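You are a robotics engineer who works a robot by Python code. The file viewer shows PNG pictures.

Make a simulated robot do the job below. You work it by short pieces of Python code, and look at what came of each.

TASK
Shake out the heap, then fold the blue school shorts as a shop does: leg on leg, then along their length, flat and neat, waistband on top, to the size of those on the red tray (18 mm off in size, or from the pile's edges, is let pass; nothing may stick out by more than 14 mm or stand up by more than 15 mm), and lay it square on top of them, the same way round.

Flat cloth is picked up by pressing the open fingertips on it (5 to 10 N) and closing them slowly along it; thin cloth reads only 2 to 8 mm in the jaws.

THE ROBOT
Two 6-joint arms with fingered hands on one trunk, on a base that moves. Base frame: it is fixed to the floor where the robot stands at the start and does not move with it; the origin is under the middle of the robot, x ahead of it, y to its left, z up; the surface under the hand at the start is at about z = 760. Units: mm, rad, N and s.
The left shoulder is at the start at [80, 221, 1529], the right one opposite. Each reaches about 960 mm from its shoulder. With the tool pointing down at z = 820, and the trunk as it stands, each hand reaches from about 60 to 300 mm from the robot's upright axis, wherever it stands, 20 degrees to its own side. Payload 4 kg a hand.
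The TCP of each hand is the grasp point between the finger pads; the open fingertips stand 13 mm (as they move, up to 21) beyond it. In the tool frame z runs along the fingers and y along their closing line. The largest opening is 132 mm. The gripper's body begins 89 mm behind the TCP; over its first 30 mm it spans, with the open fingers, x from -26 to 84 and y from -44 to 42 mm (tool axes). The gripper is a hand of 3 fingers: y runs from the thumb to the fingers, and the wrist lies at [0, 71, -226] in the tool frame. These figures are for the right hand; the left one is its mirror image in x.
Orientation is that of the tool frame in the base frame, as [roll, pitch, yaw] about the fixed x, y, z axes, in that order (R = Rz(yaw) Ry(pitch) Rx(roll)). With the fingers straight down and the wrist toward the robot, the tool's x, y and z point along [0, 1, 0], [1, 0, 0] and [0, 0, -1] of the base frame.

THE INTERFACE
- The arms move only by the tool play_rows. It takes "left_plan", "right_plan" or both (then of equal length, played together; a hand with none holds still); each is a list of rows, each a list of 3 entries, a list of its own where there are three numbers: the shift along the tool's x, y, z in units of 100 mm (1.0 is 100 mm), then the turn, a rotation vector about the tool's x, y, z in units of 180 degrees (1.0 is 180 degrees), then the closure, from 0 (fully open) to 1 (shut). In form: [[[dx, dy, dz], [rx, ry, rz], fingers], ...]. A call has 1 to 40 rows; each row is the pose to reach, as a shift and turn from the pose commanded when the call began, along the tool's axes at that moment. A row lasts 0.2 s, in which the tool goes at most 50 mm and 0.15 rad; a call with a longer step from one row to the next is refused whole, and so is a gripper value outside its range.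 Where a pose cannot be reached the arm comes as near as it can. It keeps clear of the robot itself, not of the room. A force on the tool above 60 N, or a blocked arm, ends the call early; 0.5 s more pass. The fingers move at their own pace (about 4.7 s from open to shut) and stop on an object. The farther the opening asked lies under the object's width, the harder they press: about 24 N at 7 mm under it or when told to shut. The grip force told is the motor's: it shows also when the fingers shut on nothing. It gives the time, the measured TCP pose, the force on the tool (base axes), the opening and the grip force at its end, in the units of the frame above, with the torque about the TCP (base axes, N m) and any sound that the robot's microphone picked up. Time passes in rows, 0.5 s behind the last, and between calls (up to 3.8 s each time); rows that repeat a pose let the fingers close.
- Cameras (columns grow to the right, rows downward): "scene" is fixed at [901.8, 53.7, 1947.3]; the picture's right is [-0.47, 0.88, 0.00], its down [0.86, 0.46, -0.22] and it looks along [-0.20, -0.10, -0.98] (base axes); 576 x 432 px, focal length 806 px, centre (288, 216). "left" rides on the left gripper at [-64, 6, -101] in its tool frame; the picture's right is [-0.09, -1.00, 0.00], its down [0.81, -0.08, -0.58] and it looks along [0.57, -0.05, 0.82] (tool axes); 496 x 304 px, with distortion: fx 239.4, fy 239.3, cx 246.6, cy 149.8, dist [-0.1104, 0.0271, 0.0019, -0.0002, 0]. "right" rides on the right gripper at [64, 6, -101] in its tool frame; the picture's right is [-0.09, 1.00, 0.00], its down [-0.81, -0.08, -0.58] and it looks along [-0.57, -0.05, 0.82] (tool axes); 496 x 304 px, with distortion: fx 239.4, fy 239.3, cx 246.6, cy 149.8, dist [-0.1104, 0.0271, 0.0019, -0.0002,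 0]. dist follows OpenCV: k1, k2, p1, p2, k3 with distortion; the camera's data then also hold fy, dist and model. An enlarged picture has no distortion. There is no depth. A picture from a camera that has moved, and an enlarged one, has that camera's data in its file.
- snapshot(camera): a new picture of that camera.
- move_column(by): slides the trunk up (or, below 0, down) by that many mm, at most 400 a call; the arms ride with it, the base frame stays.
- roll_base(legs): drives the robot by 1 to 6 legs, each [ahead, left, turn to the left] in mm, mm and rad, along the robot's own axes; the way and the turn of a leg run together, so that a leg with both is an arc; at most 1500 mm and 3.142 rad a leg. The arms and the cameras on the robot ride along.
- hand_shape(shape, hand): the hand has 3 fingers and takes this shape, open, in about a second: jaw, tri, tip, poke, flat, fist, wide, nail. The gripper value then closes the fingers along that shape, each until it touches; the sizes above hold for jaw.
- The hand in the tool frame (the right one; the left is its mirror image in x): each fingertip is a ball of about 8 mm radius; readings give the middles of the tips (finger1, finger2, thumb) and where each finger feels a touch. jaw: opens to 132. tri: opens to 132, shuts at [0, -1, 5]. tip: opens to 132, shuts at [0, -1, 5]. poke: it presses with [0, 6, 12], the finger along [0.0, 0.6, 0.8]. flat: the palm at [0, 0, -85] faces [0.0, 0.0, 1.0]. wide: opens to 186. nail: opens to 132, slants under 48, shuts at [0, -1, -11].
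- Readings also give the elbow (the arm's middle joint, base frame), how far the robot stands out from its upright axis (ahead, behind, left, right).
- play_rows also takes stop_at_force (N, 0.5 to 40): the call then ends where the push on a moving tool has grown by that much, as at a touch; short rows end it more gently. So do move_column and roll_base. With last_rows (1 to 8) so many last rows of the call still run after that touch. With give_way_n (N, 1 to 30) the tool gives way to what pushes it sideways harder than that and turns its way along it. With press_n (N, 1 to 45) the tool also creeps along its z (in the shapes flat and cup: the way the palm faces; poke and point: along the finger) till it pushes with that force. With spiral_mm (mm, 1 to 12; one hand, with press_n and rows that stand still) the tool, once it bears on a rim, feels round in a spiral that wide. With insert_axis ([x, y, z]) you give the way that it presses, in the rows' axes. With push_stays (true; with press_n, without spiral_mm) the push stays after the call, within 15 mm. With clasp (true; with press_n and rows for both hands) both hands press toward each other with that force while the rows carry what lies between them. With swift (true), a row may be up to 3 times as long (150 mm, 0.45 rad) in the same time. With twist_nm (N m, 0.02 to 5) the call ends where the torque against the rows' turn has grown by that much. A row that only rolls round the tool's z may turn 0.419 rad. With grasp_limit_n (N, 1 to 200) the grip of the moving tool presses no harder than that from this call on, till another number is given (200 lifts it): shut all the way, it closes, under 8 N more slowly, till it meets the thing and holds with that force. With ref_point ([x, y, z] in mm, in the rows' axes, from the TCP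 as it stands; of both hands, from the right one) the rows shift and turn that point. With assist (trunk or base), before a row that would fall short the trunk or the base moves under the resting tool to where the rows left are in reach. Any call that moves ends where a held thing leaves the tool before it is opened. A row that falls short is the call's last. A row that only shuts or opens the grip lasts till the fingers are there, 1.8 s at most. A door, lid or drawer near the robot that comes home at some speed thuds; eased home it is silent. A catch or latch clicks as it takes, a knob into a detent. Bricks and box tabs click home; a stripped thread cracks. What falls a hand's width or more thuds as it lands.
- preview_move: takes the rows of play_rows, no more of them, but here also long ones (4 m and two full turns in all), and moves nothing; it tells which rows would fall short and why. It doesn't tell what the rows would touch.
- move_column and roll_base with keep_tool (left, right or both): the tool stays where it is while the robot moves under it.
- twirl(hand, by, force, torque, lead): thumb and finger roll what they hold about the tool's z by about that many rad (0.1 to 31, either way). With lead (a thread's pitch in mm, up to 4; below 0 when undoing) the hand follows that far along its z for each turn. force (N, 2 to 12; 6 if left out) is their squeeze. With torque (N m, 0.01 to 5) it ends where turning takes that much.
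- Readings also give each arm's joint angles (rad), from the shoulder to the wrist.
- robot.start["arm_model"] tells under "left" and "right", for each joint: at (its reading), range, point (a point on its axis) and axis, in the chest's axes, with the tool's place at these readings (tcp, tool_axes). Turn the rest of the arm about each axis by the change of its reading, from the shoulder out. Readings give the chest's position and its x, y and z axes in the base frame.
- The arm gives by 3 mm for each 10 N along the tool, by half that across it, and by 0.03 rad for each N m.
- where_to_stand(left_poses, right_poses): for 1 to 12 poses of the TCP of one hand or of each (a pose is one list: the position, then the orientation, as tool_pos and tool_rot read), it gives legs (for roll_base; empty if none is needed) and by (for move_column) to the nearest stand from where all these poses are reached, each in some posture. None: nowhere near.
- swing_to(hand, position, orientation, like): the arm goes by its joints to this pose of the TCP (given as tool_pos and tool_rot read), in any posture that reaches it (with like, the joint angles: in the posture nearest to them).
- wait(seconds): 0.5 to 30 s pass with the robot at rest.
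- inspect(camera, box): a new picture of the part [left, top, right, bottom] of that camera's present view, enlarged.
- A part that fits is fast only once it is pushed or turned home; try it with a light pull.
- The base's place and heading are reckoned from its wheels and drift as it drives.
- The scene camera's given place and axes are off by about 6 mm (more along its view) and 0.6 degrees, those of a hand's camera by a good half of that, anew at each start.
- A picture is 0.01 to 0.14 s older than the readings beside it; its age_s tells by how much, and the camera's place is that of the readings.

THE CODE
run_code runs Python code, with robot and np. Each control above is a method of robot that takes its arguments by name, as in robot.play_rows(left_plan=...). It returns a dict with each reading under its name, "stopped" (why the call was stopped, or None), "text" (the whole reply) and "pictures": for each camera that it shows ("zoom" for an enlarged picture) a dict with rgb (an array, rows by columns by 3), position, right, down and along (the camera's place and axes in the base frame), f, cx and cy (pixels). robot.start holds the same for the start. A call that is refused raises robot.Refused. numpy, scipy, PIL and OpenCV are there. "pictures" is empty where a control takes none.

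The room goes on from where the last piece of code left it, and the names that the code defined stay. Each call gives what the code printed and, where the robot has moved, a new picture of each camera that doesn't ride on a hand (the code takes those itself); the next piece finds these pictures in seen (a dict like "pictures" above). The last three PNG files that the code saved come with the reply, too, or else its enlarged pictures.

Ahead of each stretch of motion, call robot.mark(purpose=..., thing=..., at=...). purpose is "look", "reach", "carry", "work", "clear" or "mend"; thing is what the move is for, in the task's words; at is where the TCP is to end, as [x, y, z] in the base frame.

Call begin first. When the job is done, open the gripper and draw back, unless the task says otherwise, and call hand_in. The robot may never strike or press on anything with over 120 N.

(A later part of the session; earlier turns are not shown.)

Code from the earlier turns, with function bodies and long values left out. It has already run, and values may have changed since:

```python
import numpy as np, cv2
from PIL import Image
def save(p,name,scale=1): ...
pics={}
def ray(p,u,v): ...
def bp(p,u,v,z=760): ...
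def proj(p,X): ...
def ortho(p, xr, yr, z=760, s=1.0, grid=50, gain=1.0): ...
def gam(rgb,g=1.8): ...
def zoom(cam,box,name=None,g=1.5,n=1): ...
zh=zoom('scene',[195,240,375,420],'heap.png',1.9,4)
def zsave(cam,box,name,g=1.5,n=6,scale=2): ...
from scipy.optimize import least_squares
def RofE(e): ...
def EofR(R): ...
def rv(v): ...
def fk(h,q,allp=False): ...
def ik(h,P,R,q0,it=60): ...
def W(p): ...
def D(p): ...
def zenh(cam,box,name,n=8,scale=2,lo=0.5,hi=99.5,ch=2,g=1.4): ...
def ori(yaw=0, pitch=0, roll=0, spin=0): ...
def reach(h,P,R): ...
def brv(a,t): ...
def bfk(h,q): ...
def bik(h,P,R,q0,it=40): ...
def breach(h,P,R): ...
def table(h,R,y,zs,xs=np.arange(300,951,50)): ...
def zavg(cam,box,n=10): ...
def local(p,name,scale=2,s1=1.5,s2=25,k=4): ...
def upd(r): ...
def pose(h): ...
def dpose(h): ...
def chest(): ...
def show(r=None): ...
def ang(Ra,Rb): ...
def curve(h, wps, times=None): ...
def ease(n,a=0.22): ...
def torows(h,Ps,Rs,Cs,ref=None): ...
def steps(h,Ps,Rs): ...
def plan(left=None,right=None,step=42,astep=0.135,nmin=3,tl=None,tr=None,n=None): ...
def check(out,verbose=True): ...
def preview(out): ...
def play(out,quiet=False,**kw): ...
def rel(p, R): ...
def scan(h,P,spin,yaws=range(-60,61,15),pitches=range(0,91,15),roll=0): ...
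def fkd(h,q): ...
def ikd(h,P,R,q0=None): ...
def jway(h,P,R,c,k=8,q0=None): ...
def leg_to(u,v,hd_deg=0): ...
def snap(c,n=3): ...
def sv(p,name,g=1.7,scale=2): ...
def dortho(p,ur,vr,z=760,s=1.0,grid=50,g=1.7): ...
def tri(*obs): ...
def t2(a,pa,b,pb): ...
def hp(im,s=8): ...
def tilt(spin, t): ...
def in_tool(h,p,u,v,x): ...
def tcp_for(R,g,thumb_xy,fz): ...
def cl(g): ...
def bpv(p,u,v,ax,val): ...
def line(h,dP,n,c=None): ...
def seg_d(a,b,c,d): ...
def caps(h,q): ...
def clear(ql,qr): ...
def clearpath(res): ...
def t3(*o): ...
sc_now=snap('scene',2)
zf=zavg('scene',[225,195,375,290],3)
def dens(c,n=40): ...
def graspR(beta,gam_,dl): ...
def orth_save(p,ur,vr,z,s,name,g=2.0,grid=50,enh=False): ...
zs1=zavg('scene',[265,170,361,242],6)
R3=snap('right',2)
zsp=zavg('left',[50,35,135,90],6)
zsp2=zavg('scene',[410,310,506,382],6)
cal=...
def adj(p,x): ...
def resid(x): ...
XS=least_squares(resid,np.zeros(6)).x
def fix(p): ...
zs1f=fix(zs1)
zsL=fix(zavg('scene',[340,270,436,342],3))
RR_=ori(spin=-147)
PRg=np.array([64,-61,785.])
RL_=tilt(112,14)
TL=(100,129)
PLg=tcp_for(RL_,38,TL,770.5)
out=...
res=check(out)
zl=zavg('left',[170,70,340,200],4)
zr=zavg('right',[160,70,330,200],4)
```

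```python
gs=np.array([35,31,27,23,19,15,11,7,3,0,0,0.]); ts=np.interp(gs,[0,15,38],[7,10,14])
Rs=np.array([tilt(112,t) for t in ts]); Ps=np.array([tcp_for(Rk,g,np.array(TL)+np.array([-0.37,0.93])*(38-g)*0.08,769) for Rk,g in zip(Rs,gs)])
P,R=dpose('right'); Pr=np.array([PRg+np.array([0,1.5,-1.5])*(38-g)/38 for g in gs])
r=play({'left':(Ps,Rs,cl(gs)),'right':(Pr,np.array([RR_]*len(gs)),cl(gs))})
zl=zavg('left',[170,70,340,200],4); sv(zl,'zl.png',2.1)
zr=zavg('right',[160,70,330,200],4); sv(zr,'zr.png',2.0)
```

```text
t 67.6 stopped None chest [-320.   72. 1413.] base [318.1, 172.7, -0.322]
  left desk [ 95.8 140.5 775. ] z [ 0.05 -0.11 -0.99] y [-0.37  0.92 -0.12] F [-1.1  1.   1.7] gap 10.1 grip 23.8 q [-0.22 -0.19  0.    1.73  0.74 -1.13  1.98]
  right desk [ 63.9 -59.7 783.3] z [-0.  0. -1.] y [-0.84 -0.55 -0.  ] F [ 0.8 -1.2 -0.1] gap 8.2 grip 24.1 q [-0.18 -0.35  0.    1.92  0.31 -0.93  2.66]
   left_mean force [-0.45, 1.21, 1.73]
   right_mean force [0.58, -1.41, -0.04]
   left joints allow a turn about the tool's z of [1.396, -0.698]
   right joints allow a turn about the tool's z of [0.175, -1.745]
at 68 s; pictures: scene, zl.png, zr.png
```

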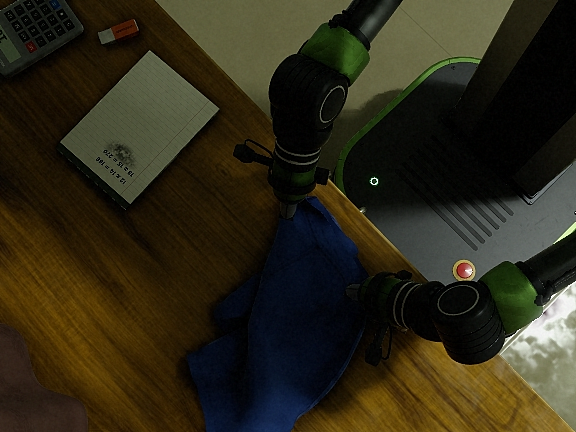

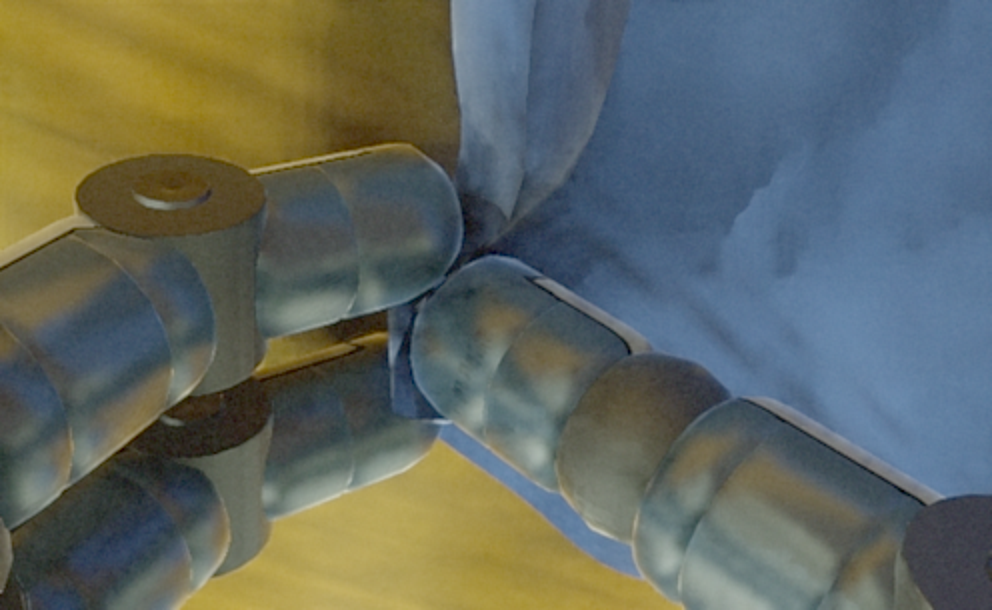

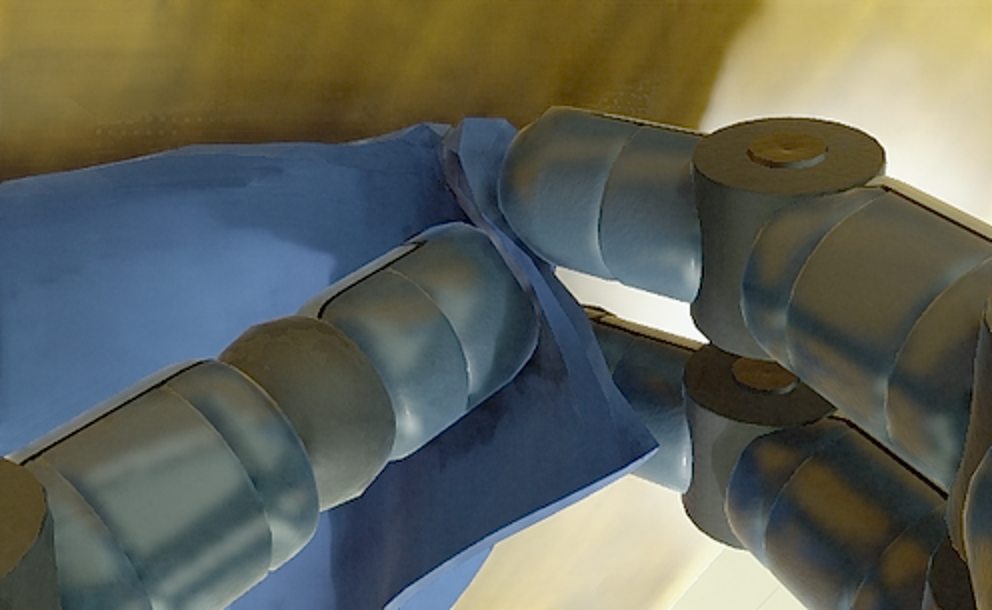

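```python
for sp in (110,125,140):
  for p in (25,35,45,55):
    row=[]
    for (u,z) in ((220,1180),(280,1180),(340,1180),(280,1120)):
        ql,el,ml=ikd('left',[u,168,z],ori(spin=sp,pitch=p)); qr,er,mr=ikd('right',[u,-68,z],ori(spin=-sp,pitch=p))
        row.append('%5.2f'%min(ml.min(),mr.min()) if max(el,er)<1 else '  -  ')
    print(sp,p,row,ql.round(2),qr.round(2))
```

```text
110 25 [' 0.10', ' 0.18', ' 0.26', ' 0.31'] [-0.16  0.36  0.    2.09  0.55 -1.65  2.19] [-0.02  0.34  0.    2.12  0.63 -1.7   2.14]
110 35 [' 0.13', ' 0.32', ' 0.40', ' 0.36'] [-0.17  0.25  0.    2.17  0.53 -1.48  2.08] [-0.02  0.23  0.    2.2   0.62 -1.53  2.01]
110 45 [' 0.07', ' 0.25', ' 0.44', ' 0.31'] [-0.18  0.13  0.    2.22  0.52 -1.28  1.95] [-0.03  0.11  0.    2.25  0.63 -1.34  1.87]
110 55 [' 0.04', ' 0.21', ' 0.40', ' 0.30'] [-0.19  0.02  0.    2.24  0.55 -1.06  1.79] [-0.03 -0.    0.    2.27  0.69 -1.13  1.69]
125 25 [' 0.17', ' 0.30', ' 0.39', ' 0.40'] [-0.18  0.32  0.    2.13  0.42 -1.51  2.4 ] [-0.04  0.29  0.    2.16  0.51 -1.56  2.34]
125 35 [' 0.10', ' 0.28', ' 0.48', ' 0.33'] [-0.2   0.2   0.    2.2   0.4  -1.32  2.3 ] [-0.05  0.18  0.    2.23  0.51 -1.37  2.23]
125 45 [' 0.05', ' 0.23', ' 0.41', ' 0.30'] [-0.21  0.09  0.    2.24  0.41 -1.1   2.18] [-0.05  0.06  0.    2.27  0.55 -1.15  2.09]
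125 55 [' 0.04', ' 0.20', ' 0.38', ' 0.29'] [-0.22 -0.02  0.    2.24  0.47 -0.86  2.03] [-0.06 -0.05  0.    2.27  0.63 -0.92  1.91]
140 25 [' 0.14', ' 0.32', ' 0.36', ' 0.36'] [-0.22  0.28  0.    2.15  0.25 -1.4   2.64] [-0.08  0.26  0.    2.19  0.35 -1.44  2.57]
140 35 [' 0.07', ' 0.25', ' 0.43', ' 0.31'] [-0.24  0.17  0.    2.22  0.23 -1.19  2.57] [-0.09  0.14  0.    2.25  0.36 -1.22  2.48]
140 45 [' 0.04', ' 0.21', ' 0.39', ' 0.29'] [-0.25  0.06  0.    2.24  0.24 -0.94  2.48] [-0.09  0.02  0.    2.28  0.39 -0.98  2.37]
140 55 [' 0.04', ' 0.20', ' 0.38', ' 0.30'] [-0.26 -0.04  0.    2.23  0.28 -0.68  2.36] [-0.1  -0.08  0.    2.27  0.49 -0.72  2.2 ]
at 68 s; pictures: none, as the robot has not moved
```

```python
VC=50
PL0,RL0=dpose('left'); PR0,RR0=dpose('right')
wl=[(PL0+[0,1,30],RL0,1),([135,152,930],ori(spin=124,pitch=10),1),([275,VC+117,1180],ori(spin=135,pitch=28),1)]
wr=[(PR0+[4,0,22],RR0,1),([128,-64,930],ori(spin=-143,pitch=10),1),([275,VC-117,1180],ori(spin=-138,pitch=28),1)]
tt=[0.1,0.4,1]
out=plan(left=wl,right=wr,tl=tt,tr=tt,step=32,astep=0.1)
res=check(out); clearpath(res); print(np.linalg.norm(out['left'][0]-out['right'][0],axis=1).round())
robot.mark(purpose='work',thing='blue school shorts (lift to shake out)',at=list(map(float,W([275,VC+117,1180]))))
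r=play(out)
Lh=snap('left',1); sv(Lh,'l.png',2.0); Rh=snap('right',1); sv(Rh,'r.png',1.8)
zs=zavg('scene',[40,132,440,432],1); sv(zs,'s.png',2.0)
```

```text
left rows 21 max err 0.0 min margin 0.29 at 14 end q [-0.22  0.38  0.    2.23  0.3  -1.55  2.59] max dq 0.08
right rows 21 max err 0.0 min margin 0.24 at 14 end q [-0.08  0.35  0.    2.27  0.37 -1.56  2.58] max dq 0.07
arm gap (103, 'th', 'th') at 0 end (135, 'th', 'th')
[203. 203. 203. 203. 204. 207. 210. 214. 216. 219. 221. 223. 225. 227.
 229. 230. 232. 233. 233. 234. 234.]
t 72.8 stopped None chest [-317.   72. 1413.] base [318.1, 172.7, -0.322]
  left desk [ 273.9  164.4 1180.6] z [ 0.47 -0.01 -0.88] y [-0.62  0.71 -0.34] F [ -0.8 -11.3   1.9] gap 7.8 grip 23.9 q [-0.22  0.37  0.    2.26  0.3  -1.56  2.6 ]
  right desk [ 273.9  -63.6 1181. ] z [ 0.47 -0.01 -0.88] y [-0.66 -0.67 -0.35] F [ 1.2 10.6 -2. ] gap 7.4 grip 24.6 q [-0.09  0.35  0.    2.3   0.35 -1.58  2.59]
   left joints allow a turn about the tool's z of [0.873, -0.349]
   right joints allow a turn about the tool's z of [0.349, -0.873]
at 76 s; pictures: scene, l.png, r.png, s.png
```

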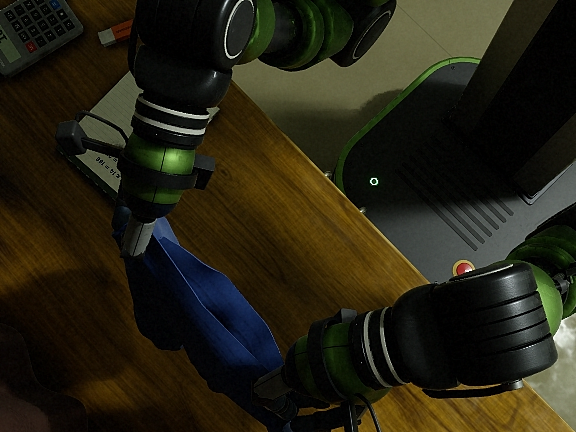

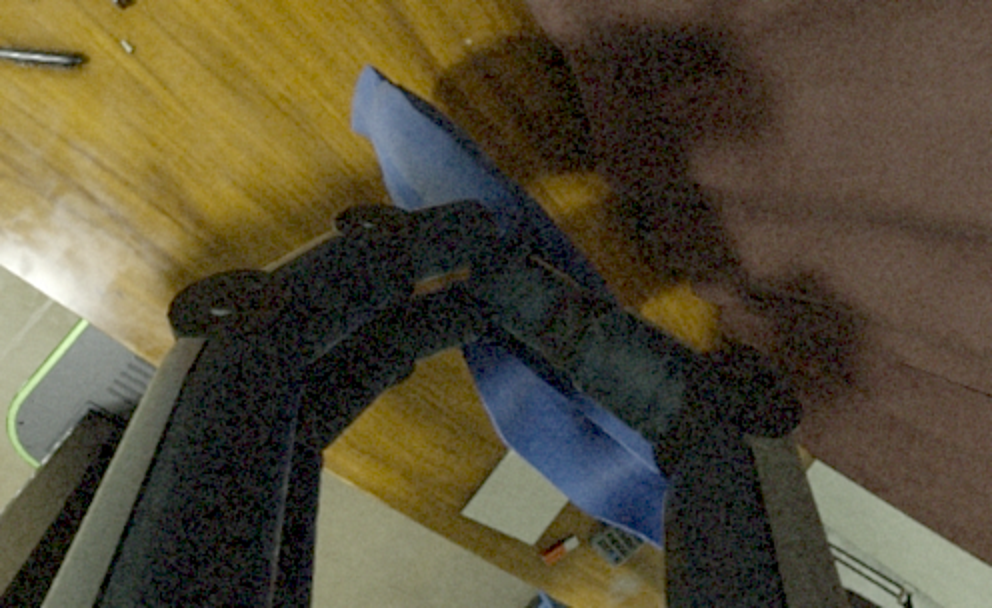

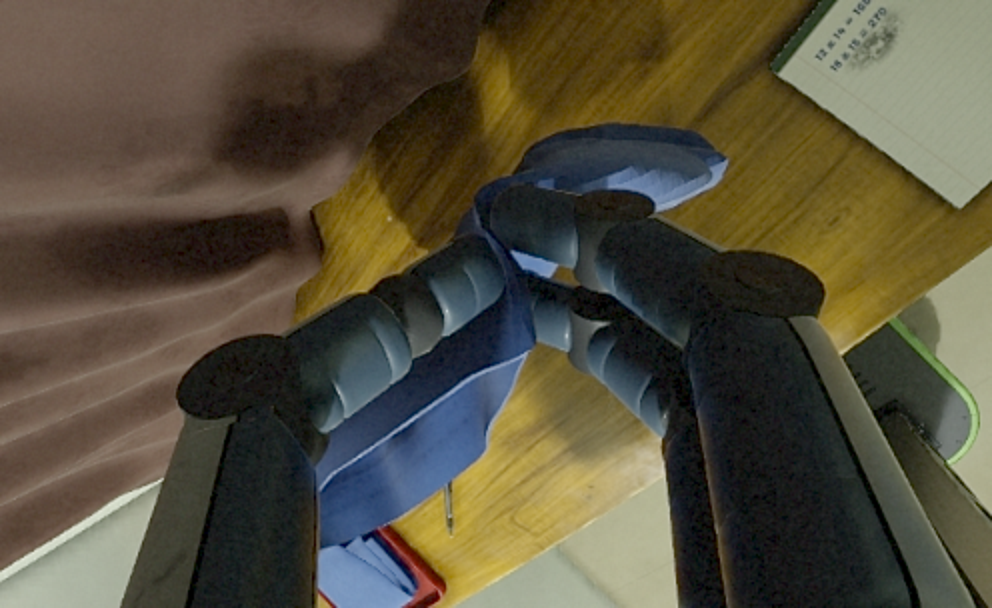

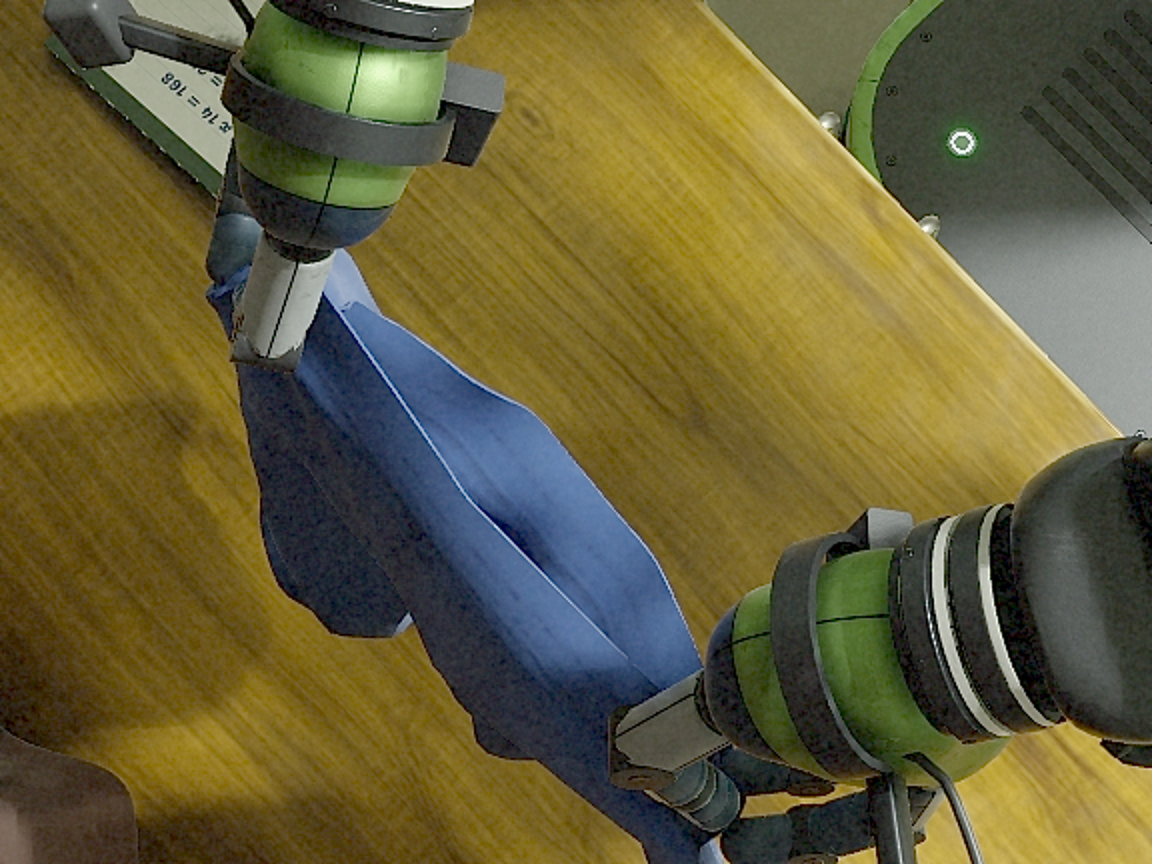

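```python
robot.mark(purpose='work',thing='blue school shorts (shake out)',at=list(map(float,W([275,VC+112,1180]))))
RLs=ori(spin=135,pitch=28); RRs=ori(spin=-138,pitch=28)
cmdL=(np.array([275,VC+117,1180.]),RLs); cmdR=(np.array([275,VC-117,1180.]),RRs)
d=[(0,0)]+[(22,42)]*2+[(-18,-38)]*2+[(22,42)]*2+[(-18,-38)]*2+[(22,42)]*2+[(-18,-38)]*2+[(0,0)]*2
HW=111.5
PsL=np.array([[275+a,VC+HW,1180+b] for a,b in d]); PsR=np.array([[275+a,VC-HW,1180+b] for a,b in d]); n=len(d)
check({'left':(PsL,[RLs]*n,np.ones(n)),'right':(PsR,[RRs]*n,np.ones(n))})
r=upd(robot.play_rows(left_plan=torows('left',PsL,[RLs]*n,np.ones(n),cmdL),right_plan=torows('right',PsR,[RRs]*n,np.ones(n),cmdR),swift=True)); show()
r=upd(robot.wait(seconds=2.0)); show()
Lh=snap('left',1); sv(Lh,'l.png',2.0); Rh=snap('right',1); sv(Rh,'r.png',1.8)
zs=zavg('scene',[40,132,440,432],1); sv(zs,'s.png',2.0)
```

```text
left rows 15 max err 0.0 min margin 0.30 at 7 end q [-0.23  0.38  0.    2.23  0.28 -1.55  2.6 ] max dq 0.26
right rows 15 max err 0.0 min margin 0.26 at 11 end q [-0.1   0.35  0.    2.28  0.35 -1.56  2.59] max dq 0.26
t 79.7 stopped None chest [-320.   72. 1413.] base [317.9, 172.7, -0.322]
  left desk [ 272.5  161.4 1180.2] z [ 0.47  0.   -0.88] y [-0.63  0.71 -0.33] F [ 0.6 -2.7  0.7] gap 7.8 grip 23.5 q [-0.24  0.37  0.    2.25  0.28 -1.56  2.6 ]
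  right desk [ 272.   -60.6 1180.8] z [ 0.47 -0.01 -0.88] y [-0.66 -0.67 -0.34] F [ 0.6  3.4 -1.9] gap 7.0 grip 23.8 q [-0.1   0.35  0.    2.3   0.34 -1.58  2.6 ]
   left joints allow a turn about the tool's z of [0.873, -0.349]
   right joints allow a turn about the tool's z of [0.349, -0.873]
t 82.0 stopped None chest [-317.   72. 1413.] base [318.1, 172.7, -0.322]
  left desk [ 274.7  161.6 1179.3] z [ 0.47  0.   -0.88] y [-0.63  0.71 -0.33] F [-0.3 -3.1  1.3] gap 7.8 grip 23.7 q [-0.23  0.37  0.    2.25  0.28 -1.56  2.6 ]
  right desk [ 274.4  -59.9 1179.9] z [ 0.47 -0.01 -0.88] y [-0.66 -0.67 -0.34] F [ 0.3  2.7 -1.8] gap 7.0 grip 24.2 q [-0.11  0.35  0.    2.3   0.34 -1.58  2.6 ]
   left_mean force [-1.04, -2.67, 1.22]
   right_mean force [1.24, 2.56, -1.89]
at 85 s; pictures: scene, l.png, r.png, s.png
```

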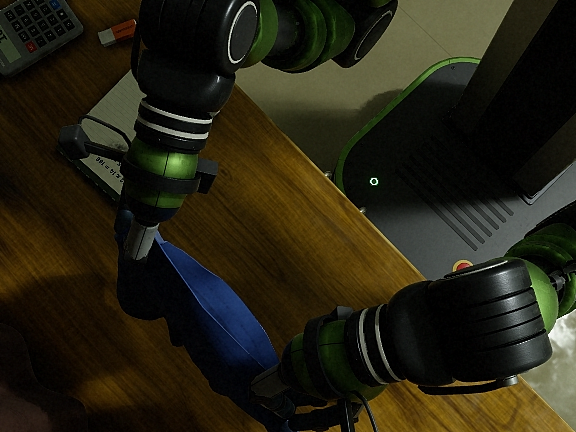

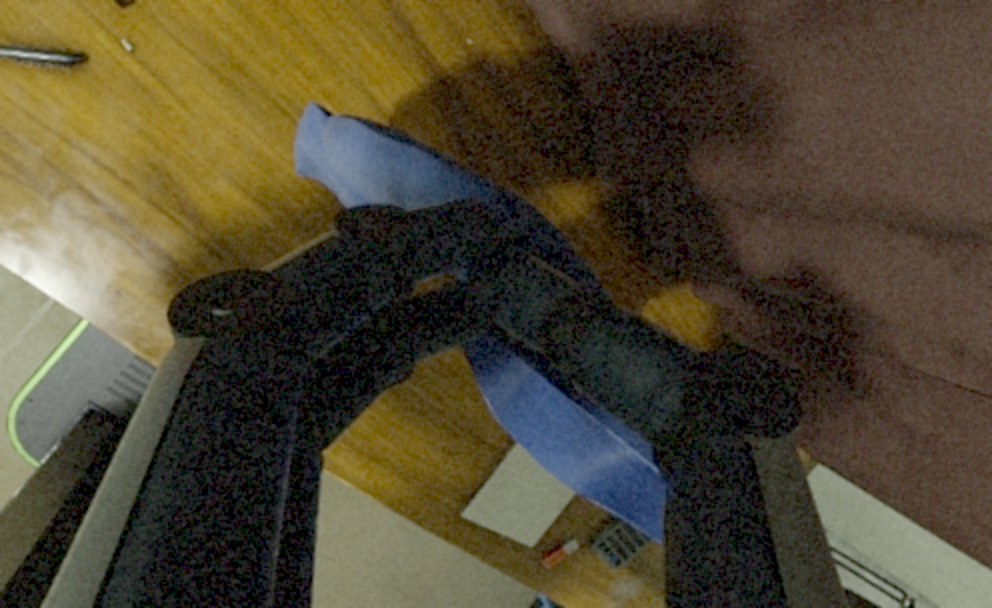

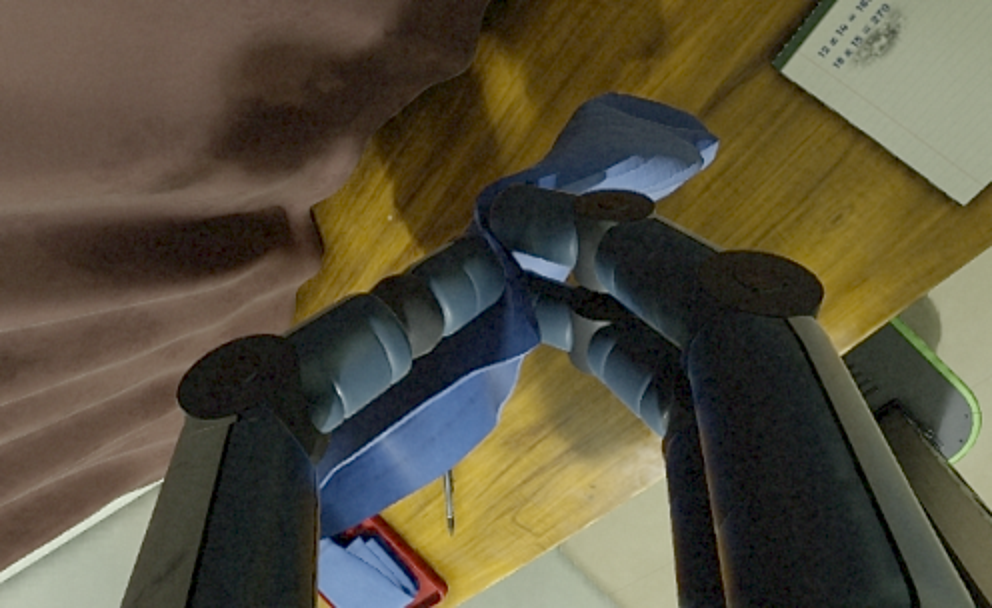

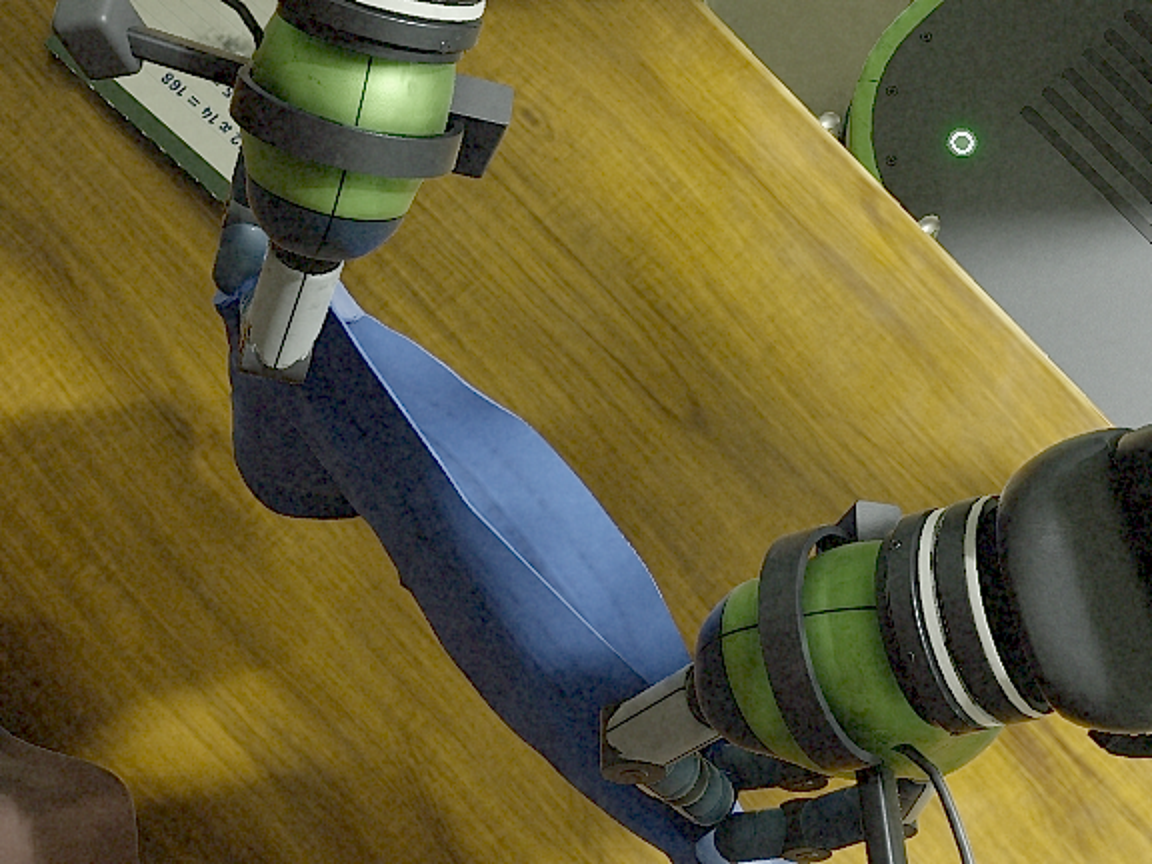

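```python
Lh=snap('left',2); Rh=snap('right',2); zs=fix(zavg('scene',[40,132,440,432],2))
Image.fromarray(np.hstack([dortho(Lh,(120,420),(20,320),880,1.6,50,2.0),dortho(Rh,(120,420),(-220,80),880,1.6,50,1.8)])).save('o.png')
Image.fromarray(dortho(zs,(120,420),(-220,320),880,1.8,50,2.0)).save('o2.png')
sv(zavg('right',[240,30,380,120],2),'zr.png',1.9)
```

```text
at 89 s; pictures: o.png, o2.png, zr.png
```

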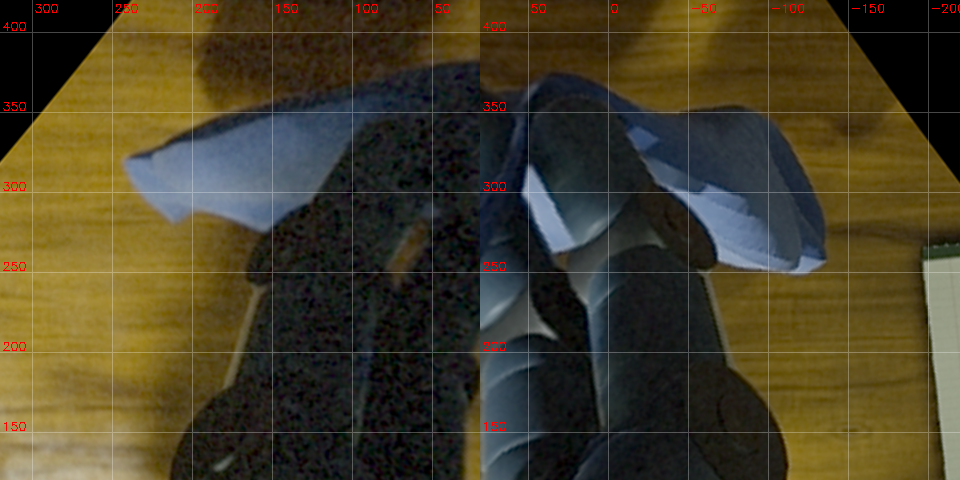

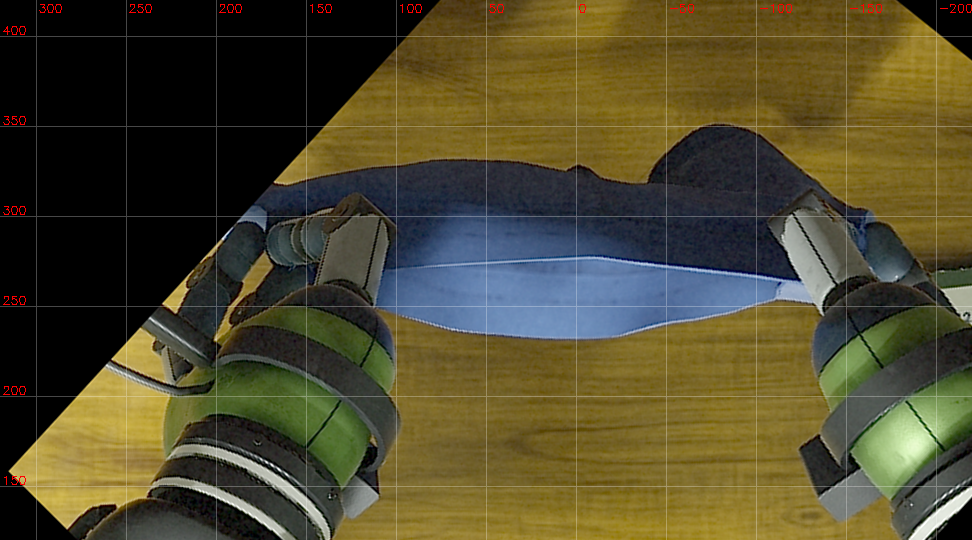

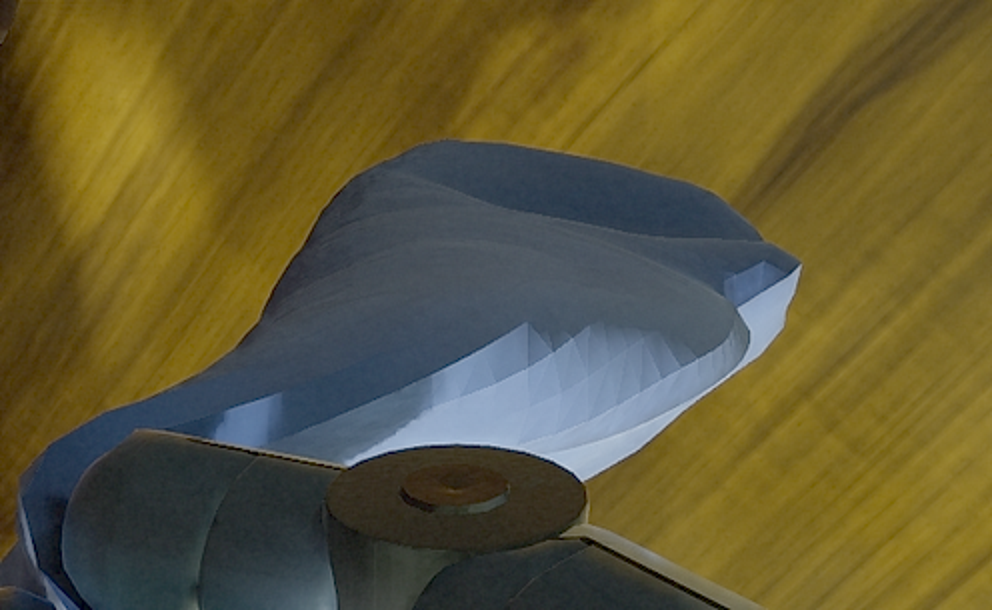

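```python
def both(path,HW=111,vc=VC):
    wl=[([u,vc+HW,z],ori(spin=s,pitch=p),1) for u,z,s,p in path]; wr=[([u,vc-HW,z],ori(spin=-s-3,pitch=p),1) for u,z,s,p in path]; return wl,wr
path=[(385,1150,133,30),(345,1075,132,27),(225,955,130,20),(105,840,128,10),(45,797,127,4),(10,782,126,2)]
wl,wr=both(path); tt=[0.2,0.33,0.56,0.8,0.92,1]
out=plan(left=wl,right=wr,tl=tt,tr=tt,step=28,astep=0.1)
res=check(out); clearpath(res); print(robot.preview_move(**{h+'_plan':torows(h,*o) for h,o in out.items()})['text']); print(np.c_[out['left'][0],res['left'][:,[0,1,3]],res['right'][:,[0,1,3]]][::3].round(2))
```

```text
left rows 36 max err 0.0 min margin 0.34 at 0 end q [-0.37 -0.43  0.    1.96  0.44 -0.95  2.39] max dq 0.06
right rows 36 max err 0.0 min margin 0.29 at 0 end q [-0.15 -0.48  0.    1.99  0.53 -0.99  2.23] max dq 0.06
arm gap (113, 'th', 'th') at 30 end (113, 'th', 'th')
every row is in reach
left fingertips at the last pose, as now bent (base frame): [[672.0, 159.0, 779.0], [649.0, 152.0, 778.0], [664.0, 144.0, 782.0]]
right fingertips at the last pose, as now bent (base frame): [[591.0, -75.0, 778.0], [579.0, -54.0, 778.0], [595.0, -57.0, 782.0]]
[[ 2.77050e+02  1.61560e+02  1.17930e+03 -2.30000e-01  3.80000e-01
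   2.22000e+00 -1.00000e-01  3.60000e-01  2.27000e+00]
 [ 3.10030e+02  1.61410e+02  1.17809e+03 -2.10000e-01  4.30000e-01
   2.12000e+00 -9.00000e-02  4.10000e-01  2.17000e+00]
 [ 3.62050e+02  1.61140e+02  1.16907e+03 -1.90000e-01  5.10000e-01
   1.94000e+00 -8.00000e-02  4.80000e-01  1.99000e+00]
 [ 3.84090e+02  1.61000e+02  1.14518e+03 -1.80000e-01  5.00000e-01
   1.85000e+00 -7.00000e-02  4.70000e-01  1.90000e+00]
 [ 3.48120e+02  1.61000e+02  1.07962e+03 -1.90000e-01  3.50000e-01
   1.89000e+00 -7.00000e-02  3.20000e-01  1.94000e+00]
 [ 2.97820e+02  1.61000e+02  1.02201e+03 -2.00000e-01  2.00000e-01
   1.96000e+00 -8.00000e-02  1.60000e-01  2.00000e+00]
 [ 2.37840e+02  1.61000e+02  9.67230e+02 -2.30000e-01  3.00000e-02
   2.02000e+00 -9.00000e-02 -1.00000e-02  2.06000e+00]
 [ 1.83390e+02  1.61000e+02  9.13360e+02 -2.50000e-01 -1.10000e-01
   2.03000e+00 -1.00000e-01 -1.50000e-01  2.07000e+00]
 [ 1.30270e+02  1.61000e+02  8.61740e+02 -2.80000e-01 -2.30000e-01
   2.00000e+00 -1.10000e-01 -2.70000e-01  2.04000e+00]
 [ 7.64400e+01  1.61000e+02  8.17530e+02 -3.10000e-01 -3.20000e-01
   1.97000e+00 -1.20000e-01 -3.70000e-01  2.01000e+00]
 [ 3.41500e+01  1.61000e+02  7.91570e+02 -3.40000e-01 -3.80000e-01
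   1.96000e+00 -1.40000e-01 -4.30000e-01  1.99000e+00]
 [ 1.37300e+01  1.61000e+02  7.83150e+02 -3.60000e-01 -4.20000e-01
   1.96000e+00 -1.50000e-01 -4.70000e-01  1.99000e+00]]
at 89 s; pictures: scene
```

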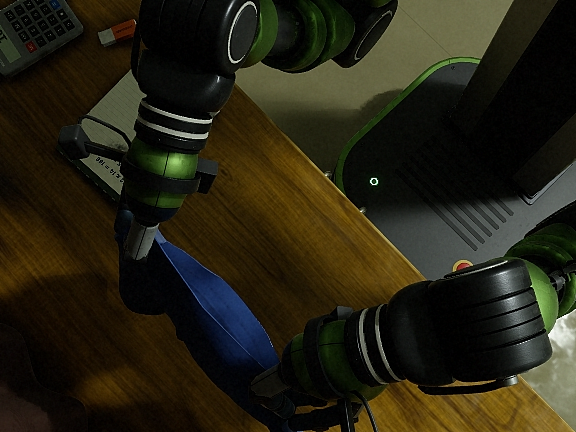

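```python
robot.mark(purpose='work',thing='blue school shorts (lay out flat)',at=list(map(float,W([10,VC+111,782]))))
r=play(out)
zs=fix(zavg('scene',[90,140,480,432],4)); Image.fromarray(dortho(zs,(-60,420),(-240,320),765,1.8,50,2.0)).save('o.png')
```

```text
t 96.7 stopped None chest [-320.   73. 1413.] base [318.1, 172.7, -0.322]
  left desk [ 10.6 160.5 781.8] z [ 0.04 -0.   -1.  ] y [-0.59  0.81 -0.03] F [ 0.5 -2.1  1.2] gap 7.8 grip 23.8 q [-0.37 -0.44  0.    1.97  0.44 -0.93  2.39]
  right desk [ 10.4 -60.2 781.9] z [ 0.04  0.01 -1.  ] y [-0.63 -0.78 -0.03] F [ 0.8  1.4 -0.6] gap 7.0 grip 24.2 q [-0.14 -0.48  0.    2.    0.54 -0.99  2.22]
   left joints allow a turn about the tool's z of [1.571, -0.349]
   right joints allow a turn about the tool's z of [0.349, -1.571]
at 97 s; pictures: scene, o.png
```

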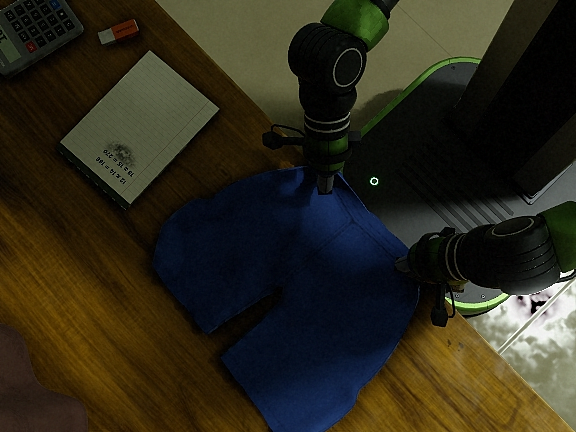

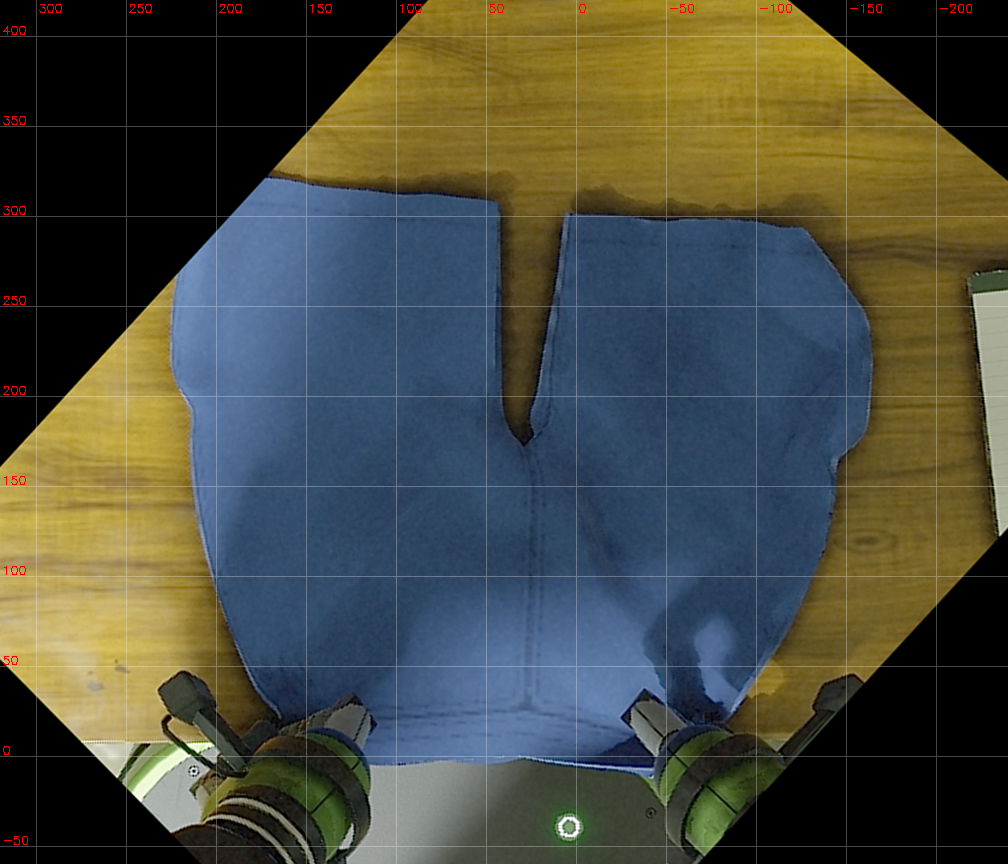

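```python
za=fix(zavg('scene',[140,185,268,281],6)); sv(za,'a.png',2.2)
zb=fix(zavg('scene',[250,150,430,285],6)); sv(zb,'b.png',2.2)
Rh=snap('right',3); sv(Rh,'r.png',2.0)
```

```text
at 97 s; pictures: a.png, b.png, r.png
```

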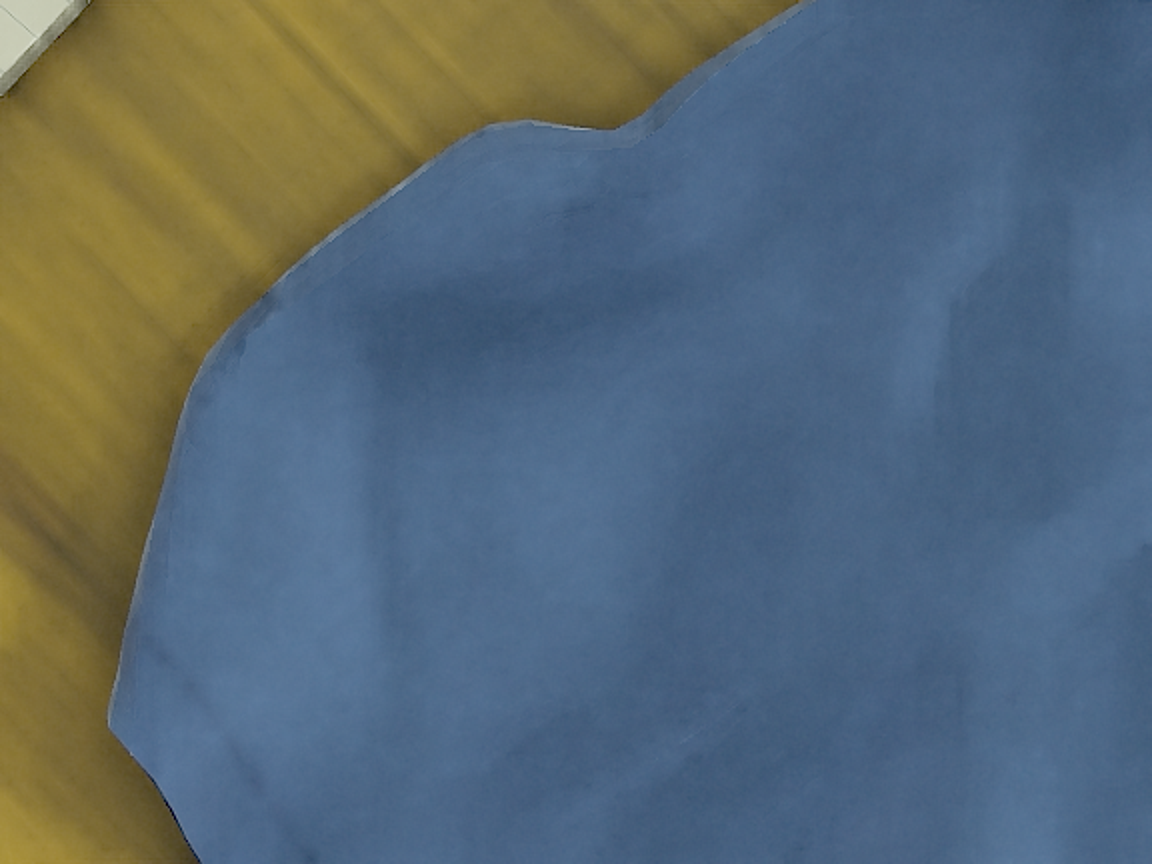

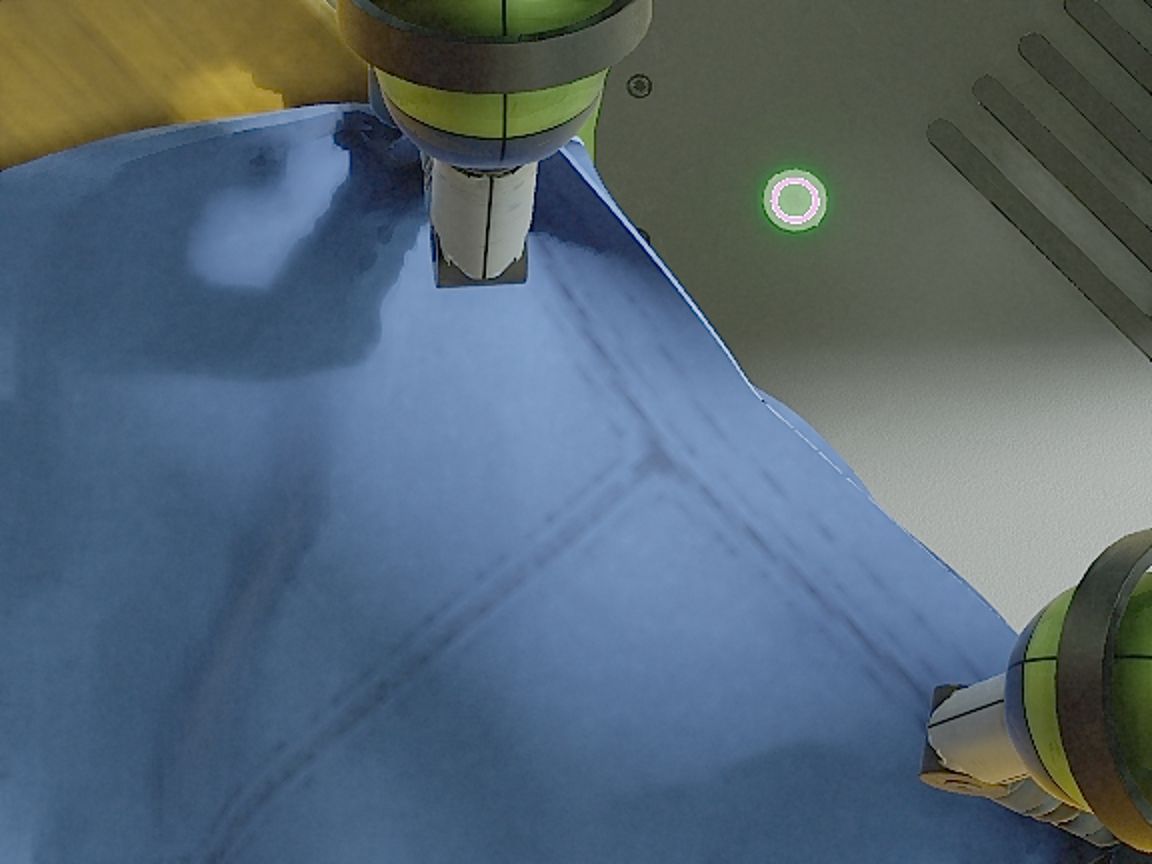

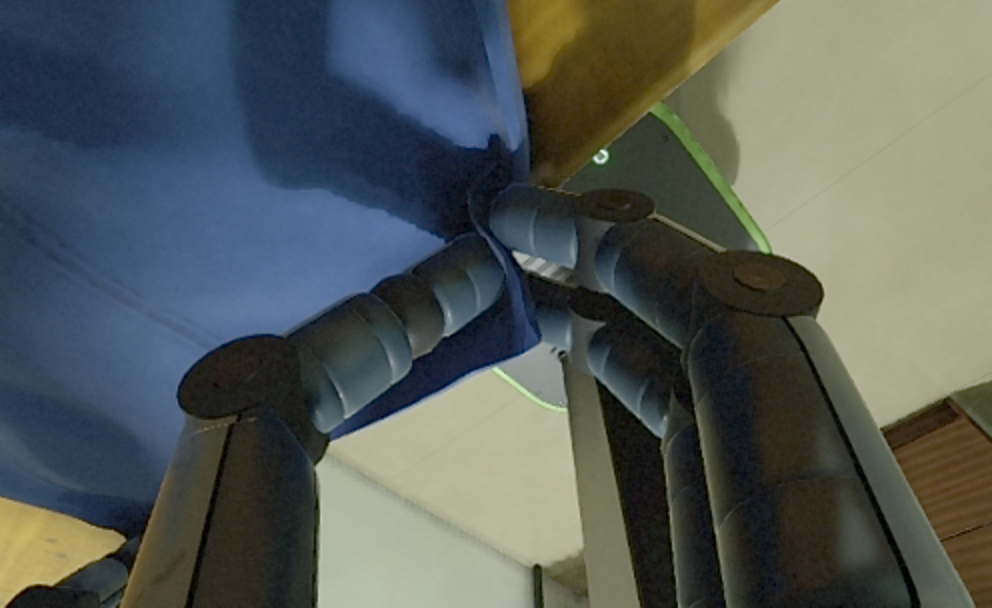

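```python
def release(h,lift=(0,0,0.5,2,6,14),gs=(12,17,22,27,32,37),shift=(0,0,0),**kw):
    P,R=dpose(h); n=len(gs)
    return (np.array([P+[0,0,z]+np.array(shift)*(i+1)/n for i,z in enumerate(lift)]),np.array([R]*n),np.array([cl(g) for g in gs]))
robot.mark(purpose='clear',thing='right waistband corner of the blue school shorts',at=list(map(float,W([10,-105,845]))))
play({'right':release('right',shift=(-4,-5,0))},quiet=True)
out=plan(right=[([4,-80,830],ori(spin=-122,pitch=2),cl(46)),([8,-100,850],ori(spin=-108,pitch=2),cl(46))],step=22,astep=0.1)
res=check(out); print(robot.preview_move(**{h+'_plan':torows(h,*o) for h,o in out.items()})['text'])
r=play(out)
zb=fix(zavg('scene',[250,130,410,250],6)); sv(zb,'b.png',2.2)
Rh=snap('right',3); sv(Rh,'r.png',2.0)
zs=fix(zavg('scene',[90,140,480,432],4)); Image.fromarray(dortho(zs,(-60,420),(-240,320),765,1.8,50,2.0)).save('o.png')
```

```text
right rows 7 max err 0.0 min margin 0.40 at 4 end q [ 0.1  -0.43  0.    2.16  0.68 -1.53  1.83] max dq 0.11
every row is in reach
right fingertips at the last pose, as now bent (base frame): [[570.0, -125.0, 845.0], [551.0, -111.0, 844.0], [592.0, -75.0, 846.0]]
t 100.0 stopped None chest [-320.   72. 1413.] base [318.1, 172.7, -0.322]
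  left desk [ 10.6 160.8 781.7] z [ 0.04 -0.   -1.  ] y [-0.59  0.81 -0.03] F [ 0.7 -0.3  1.4] gap 7.8 grip 23.7 q [-0.37 -0.44  0.    1.97  0.44 -0.93  2.39]
  right desk [   8.6 -100.3  850.5] z [ 0.03 -0.   -1.  ] y [-0.31 -0.95 -0.01] F [-0.3 -0.4 -0.7] gap 45.2 grip 0.1 q [ 0.1  -0.44  0.    2.17  0.68 -1.53  1.83]
   right joints allow a turn about the tool's z of [0.873, -0.698]
at 100 s; pictures: scene, b.png, r.png, o.png
```

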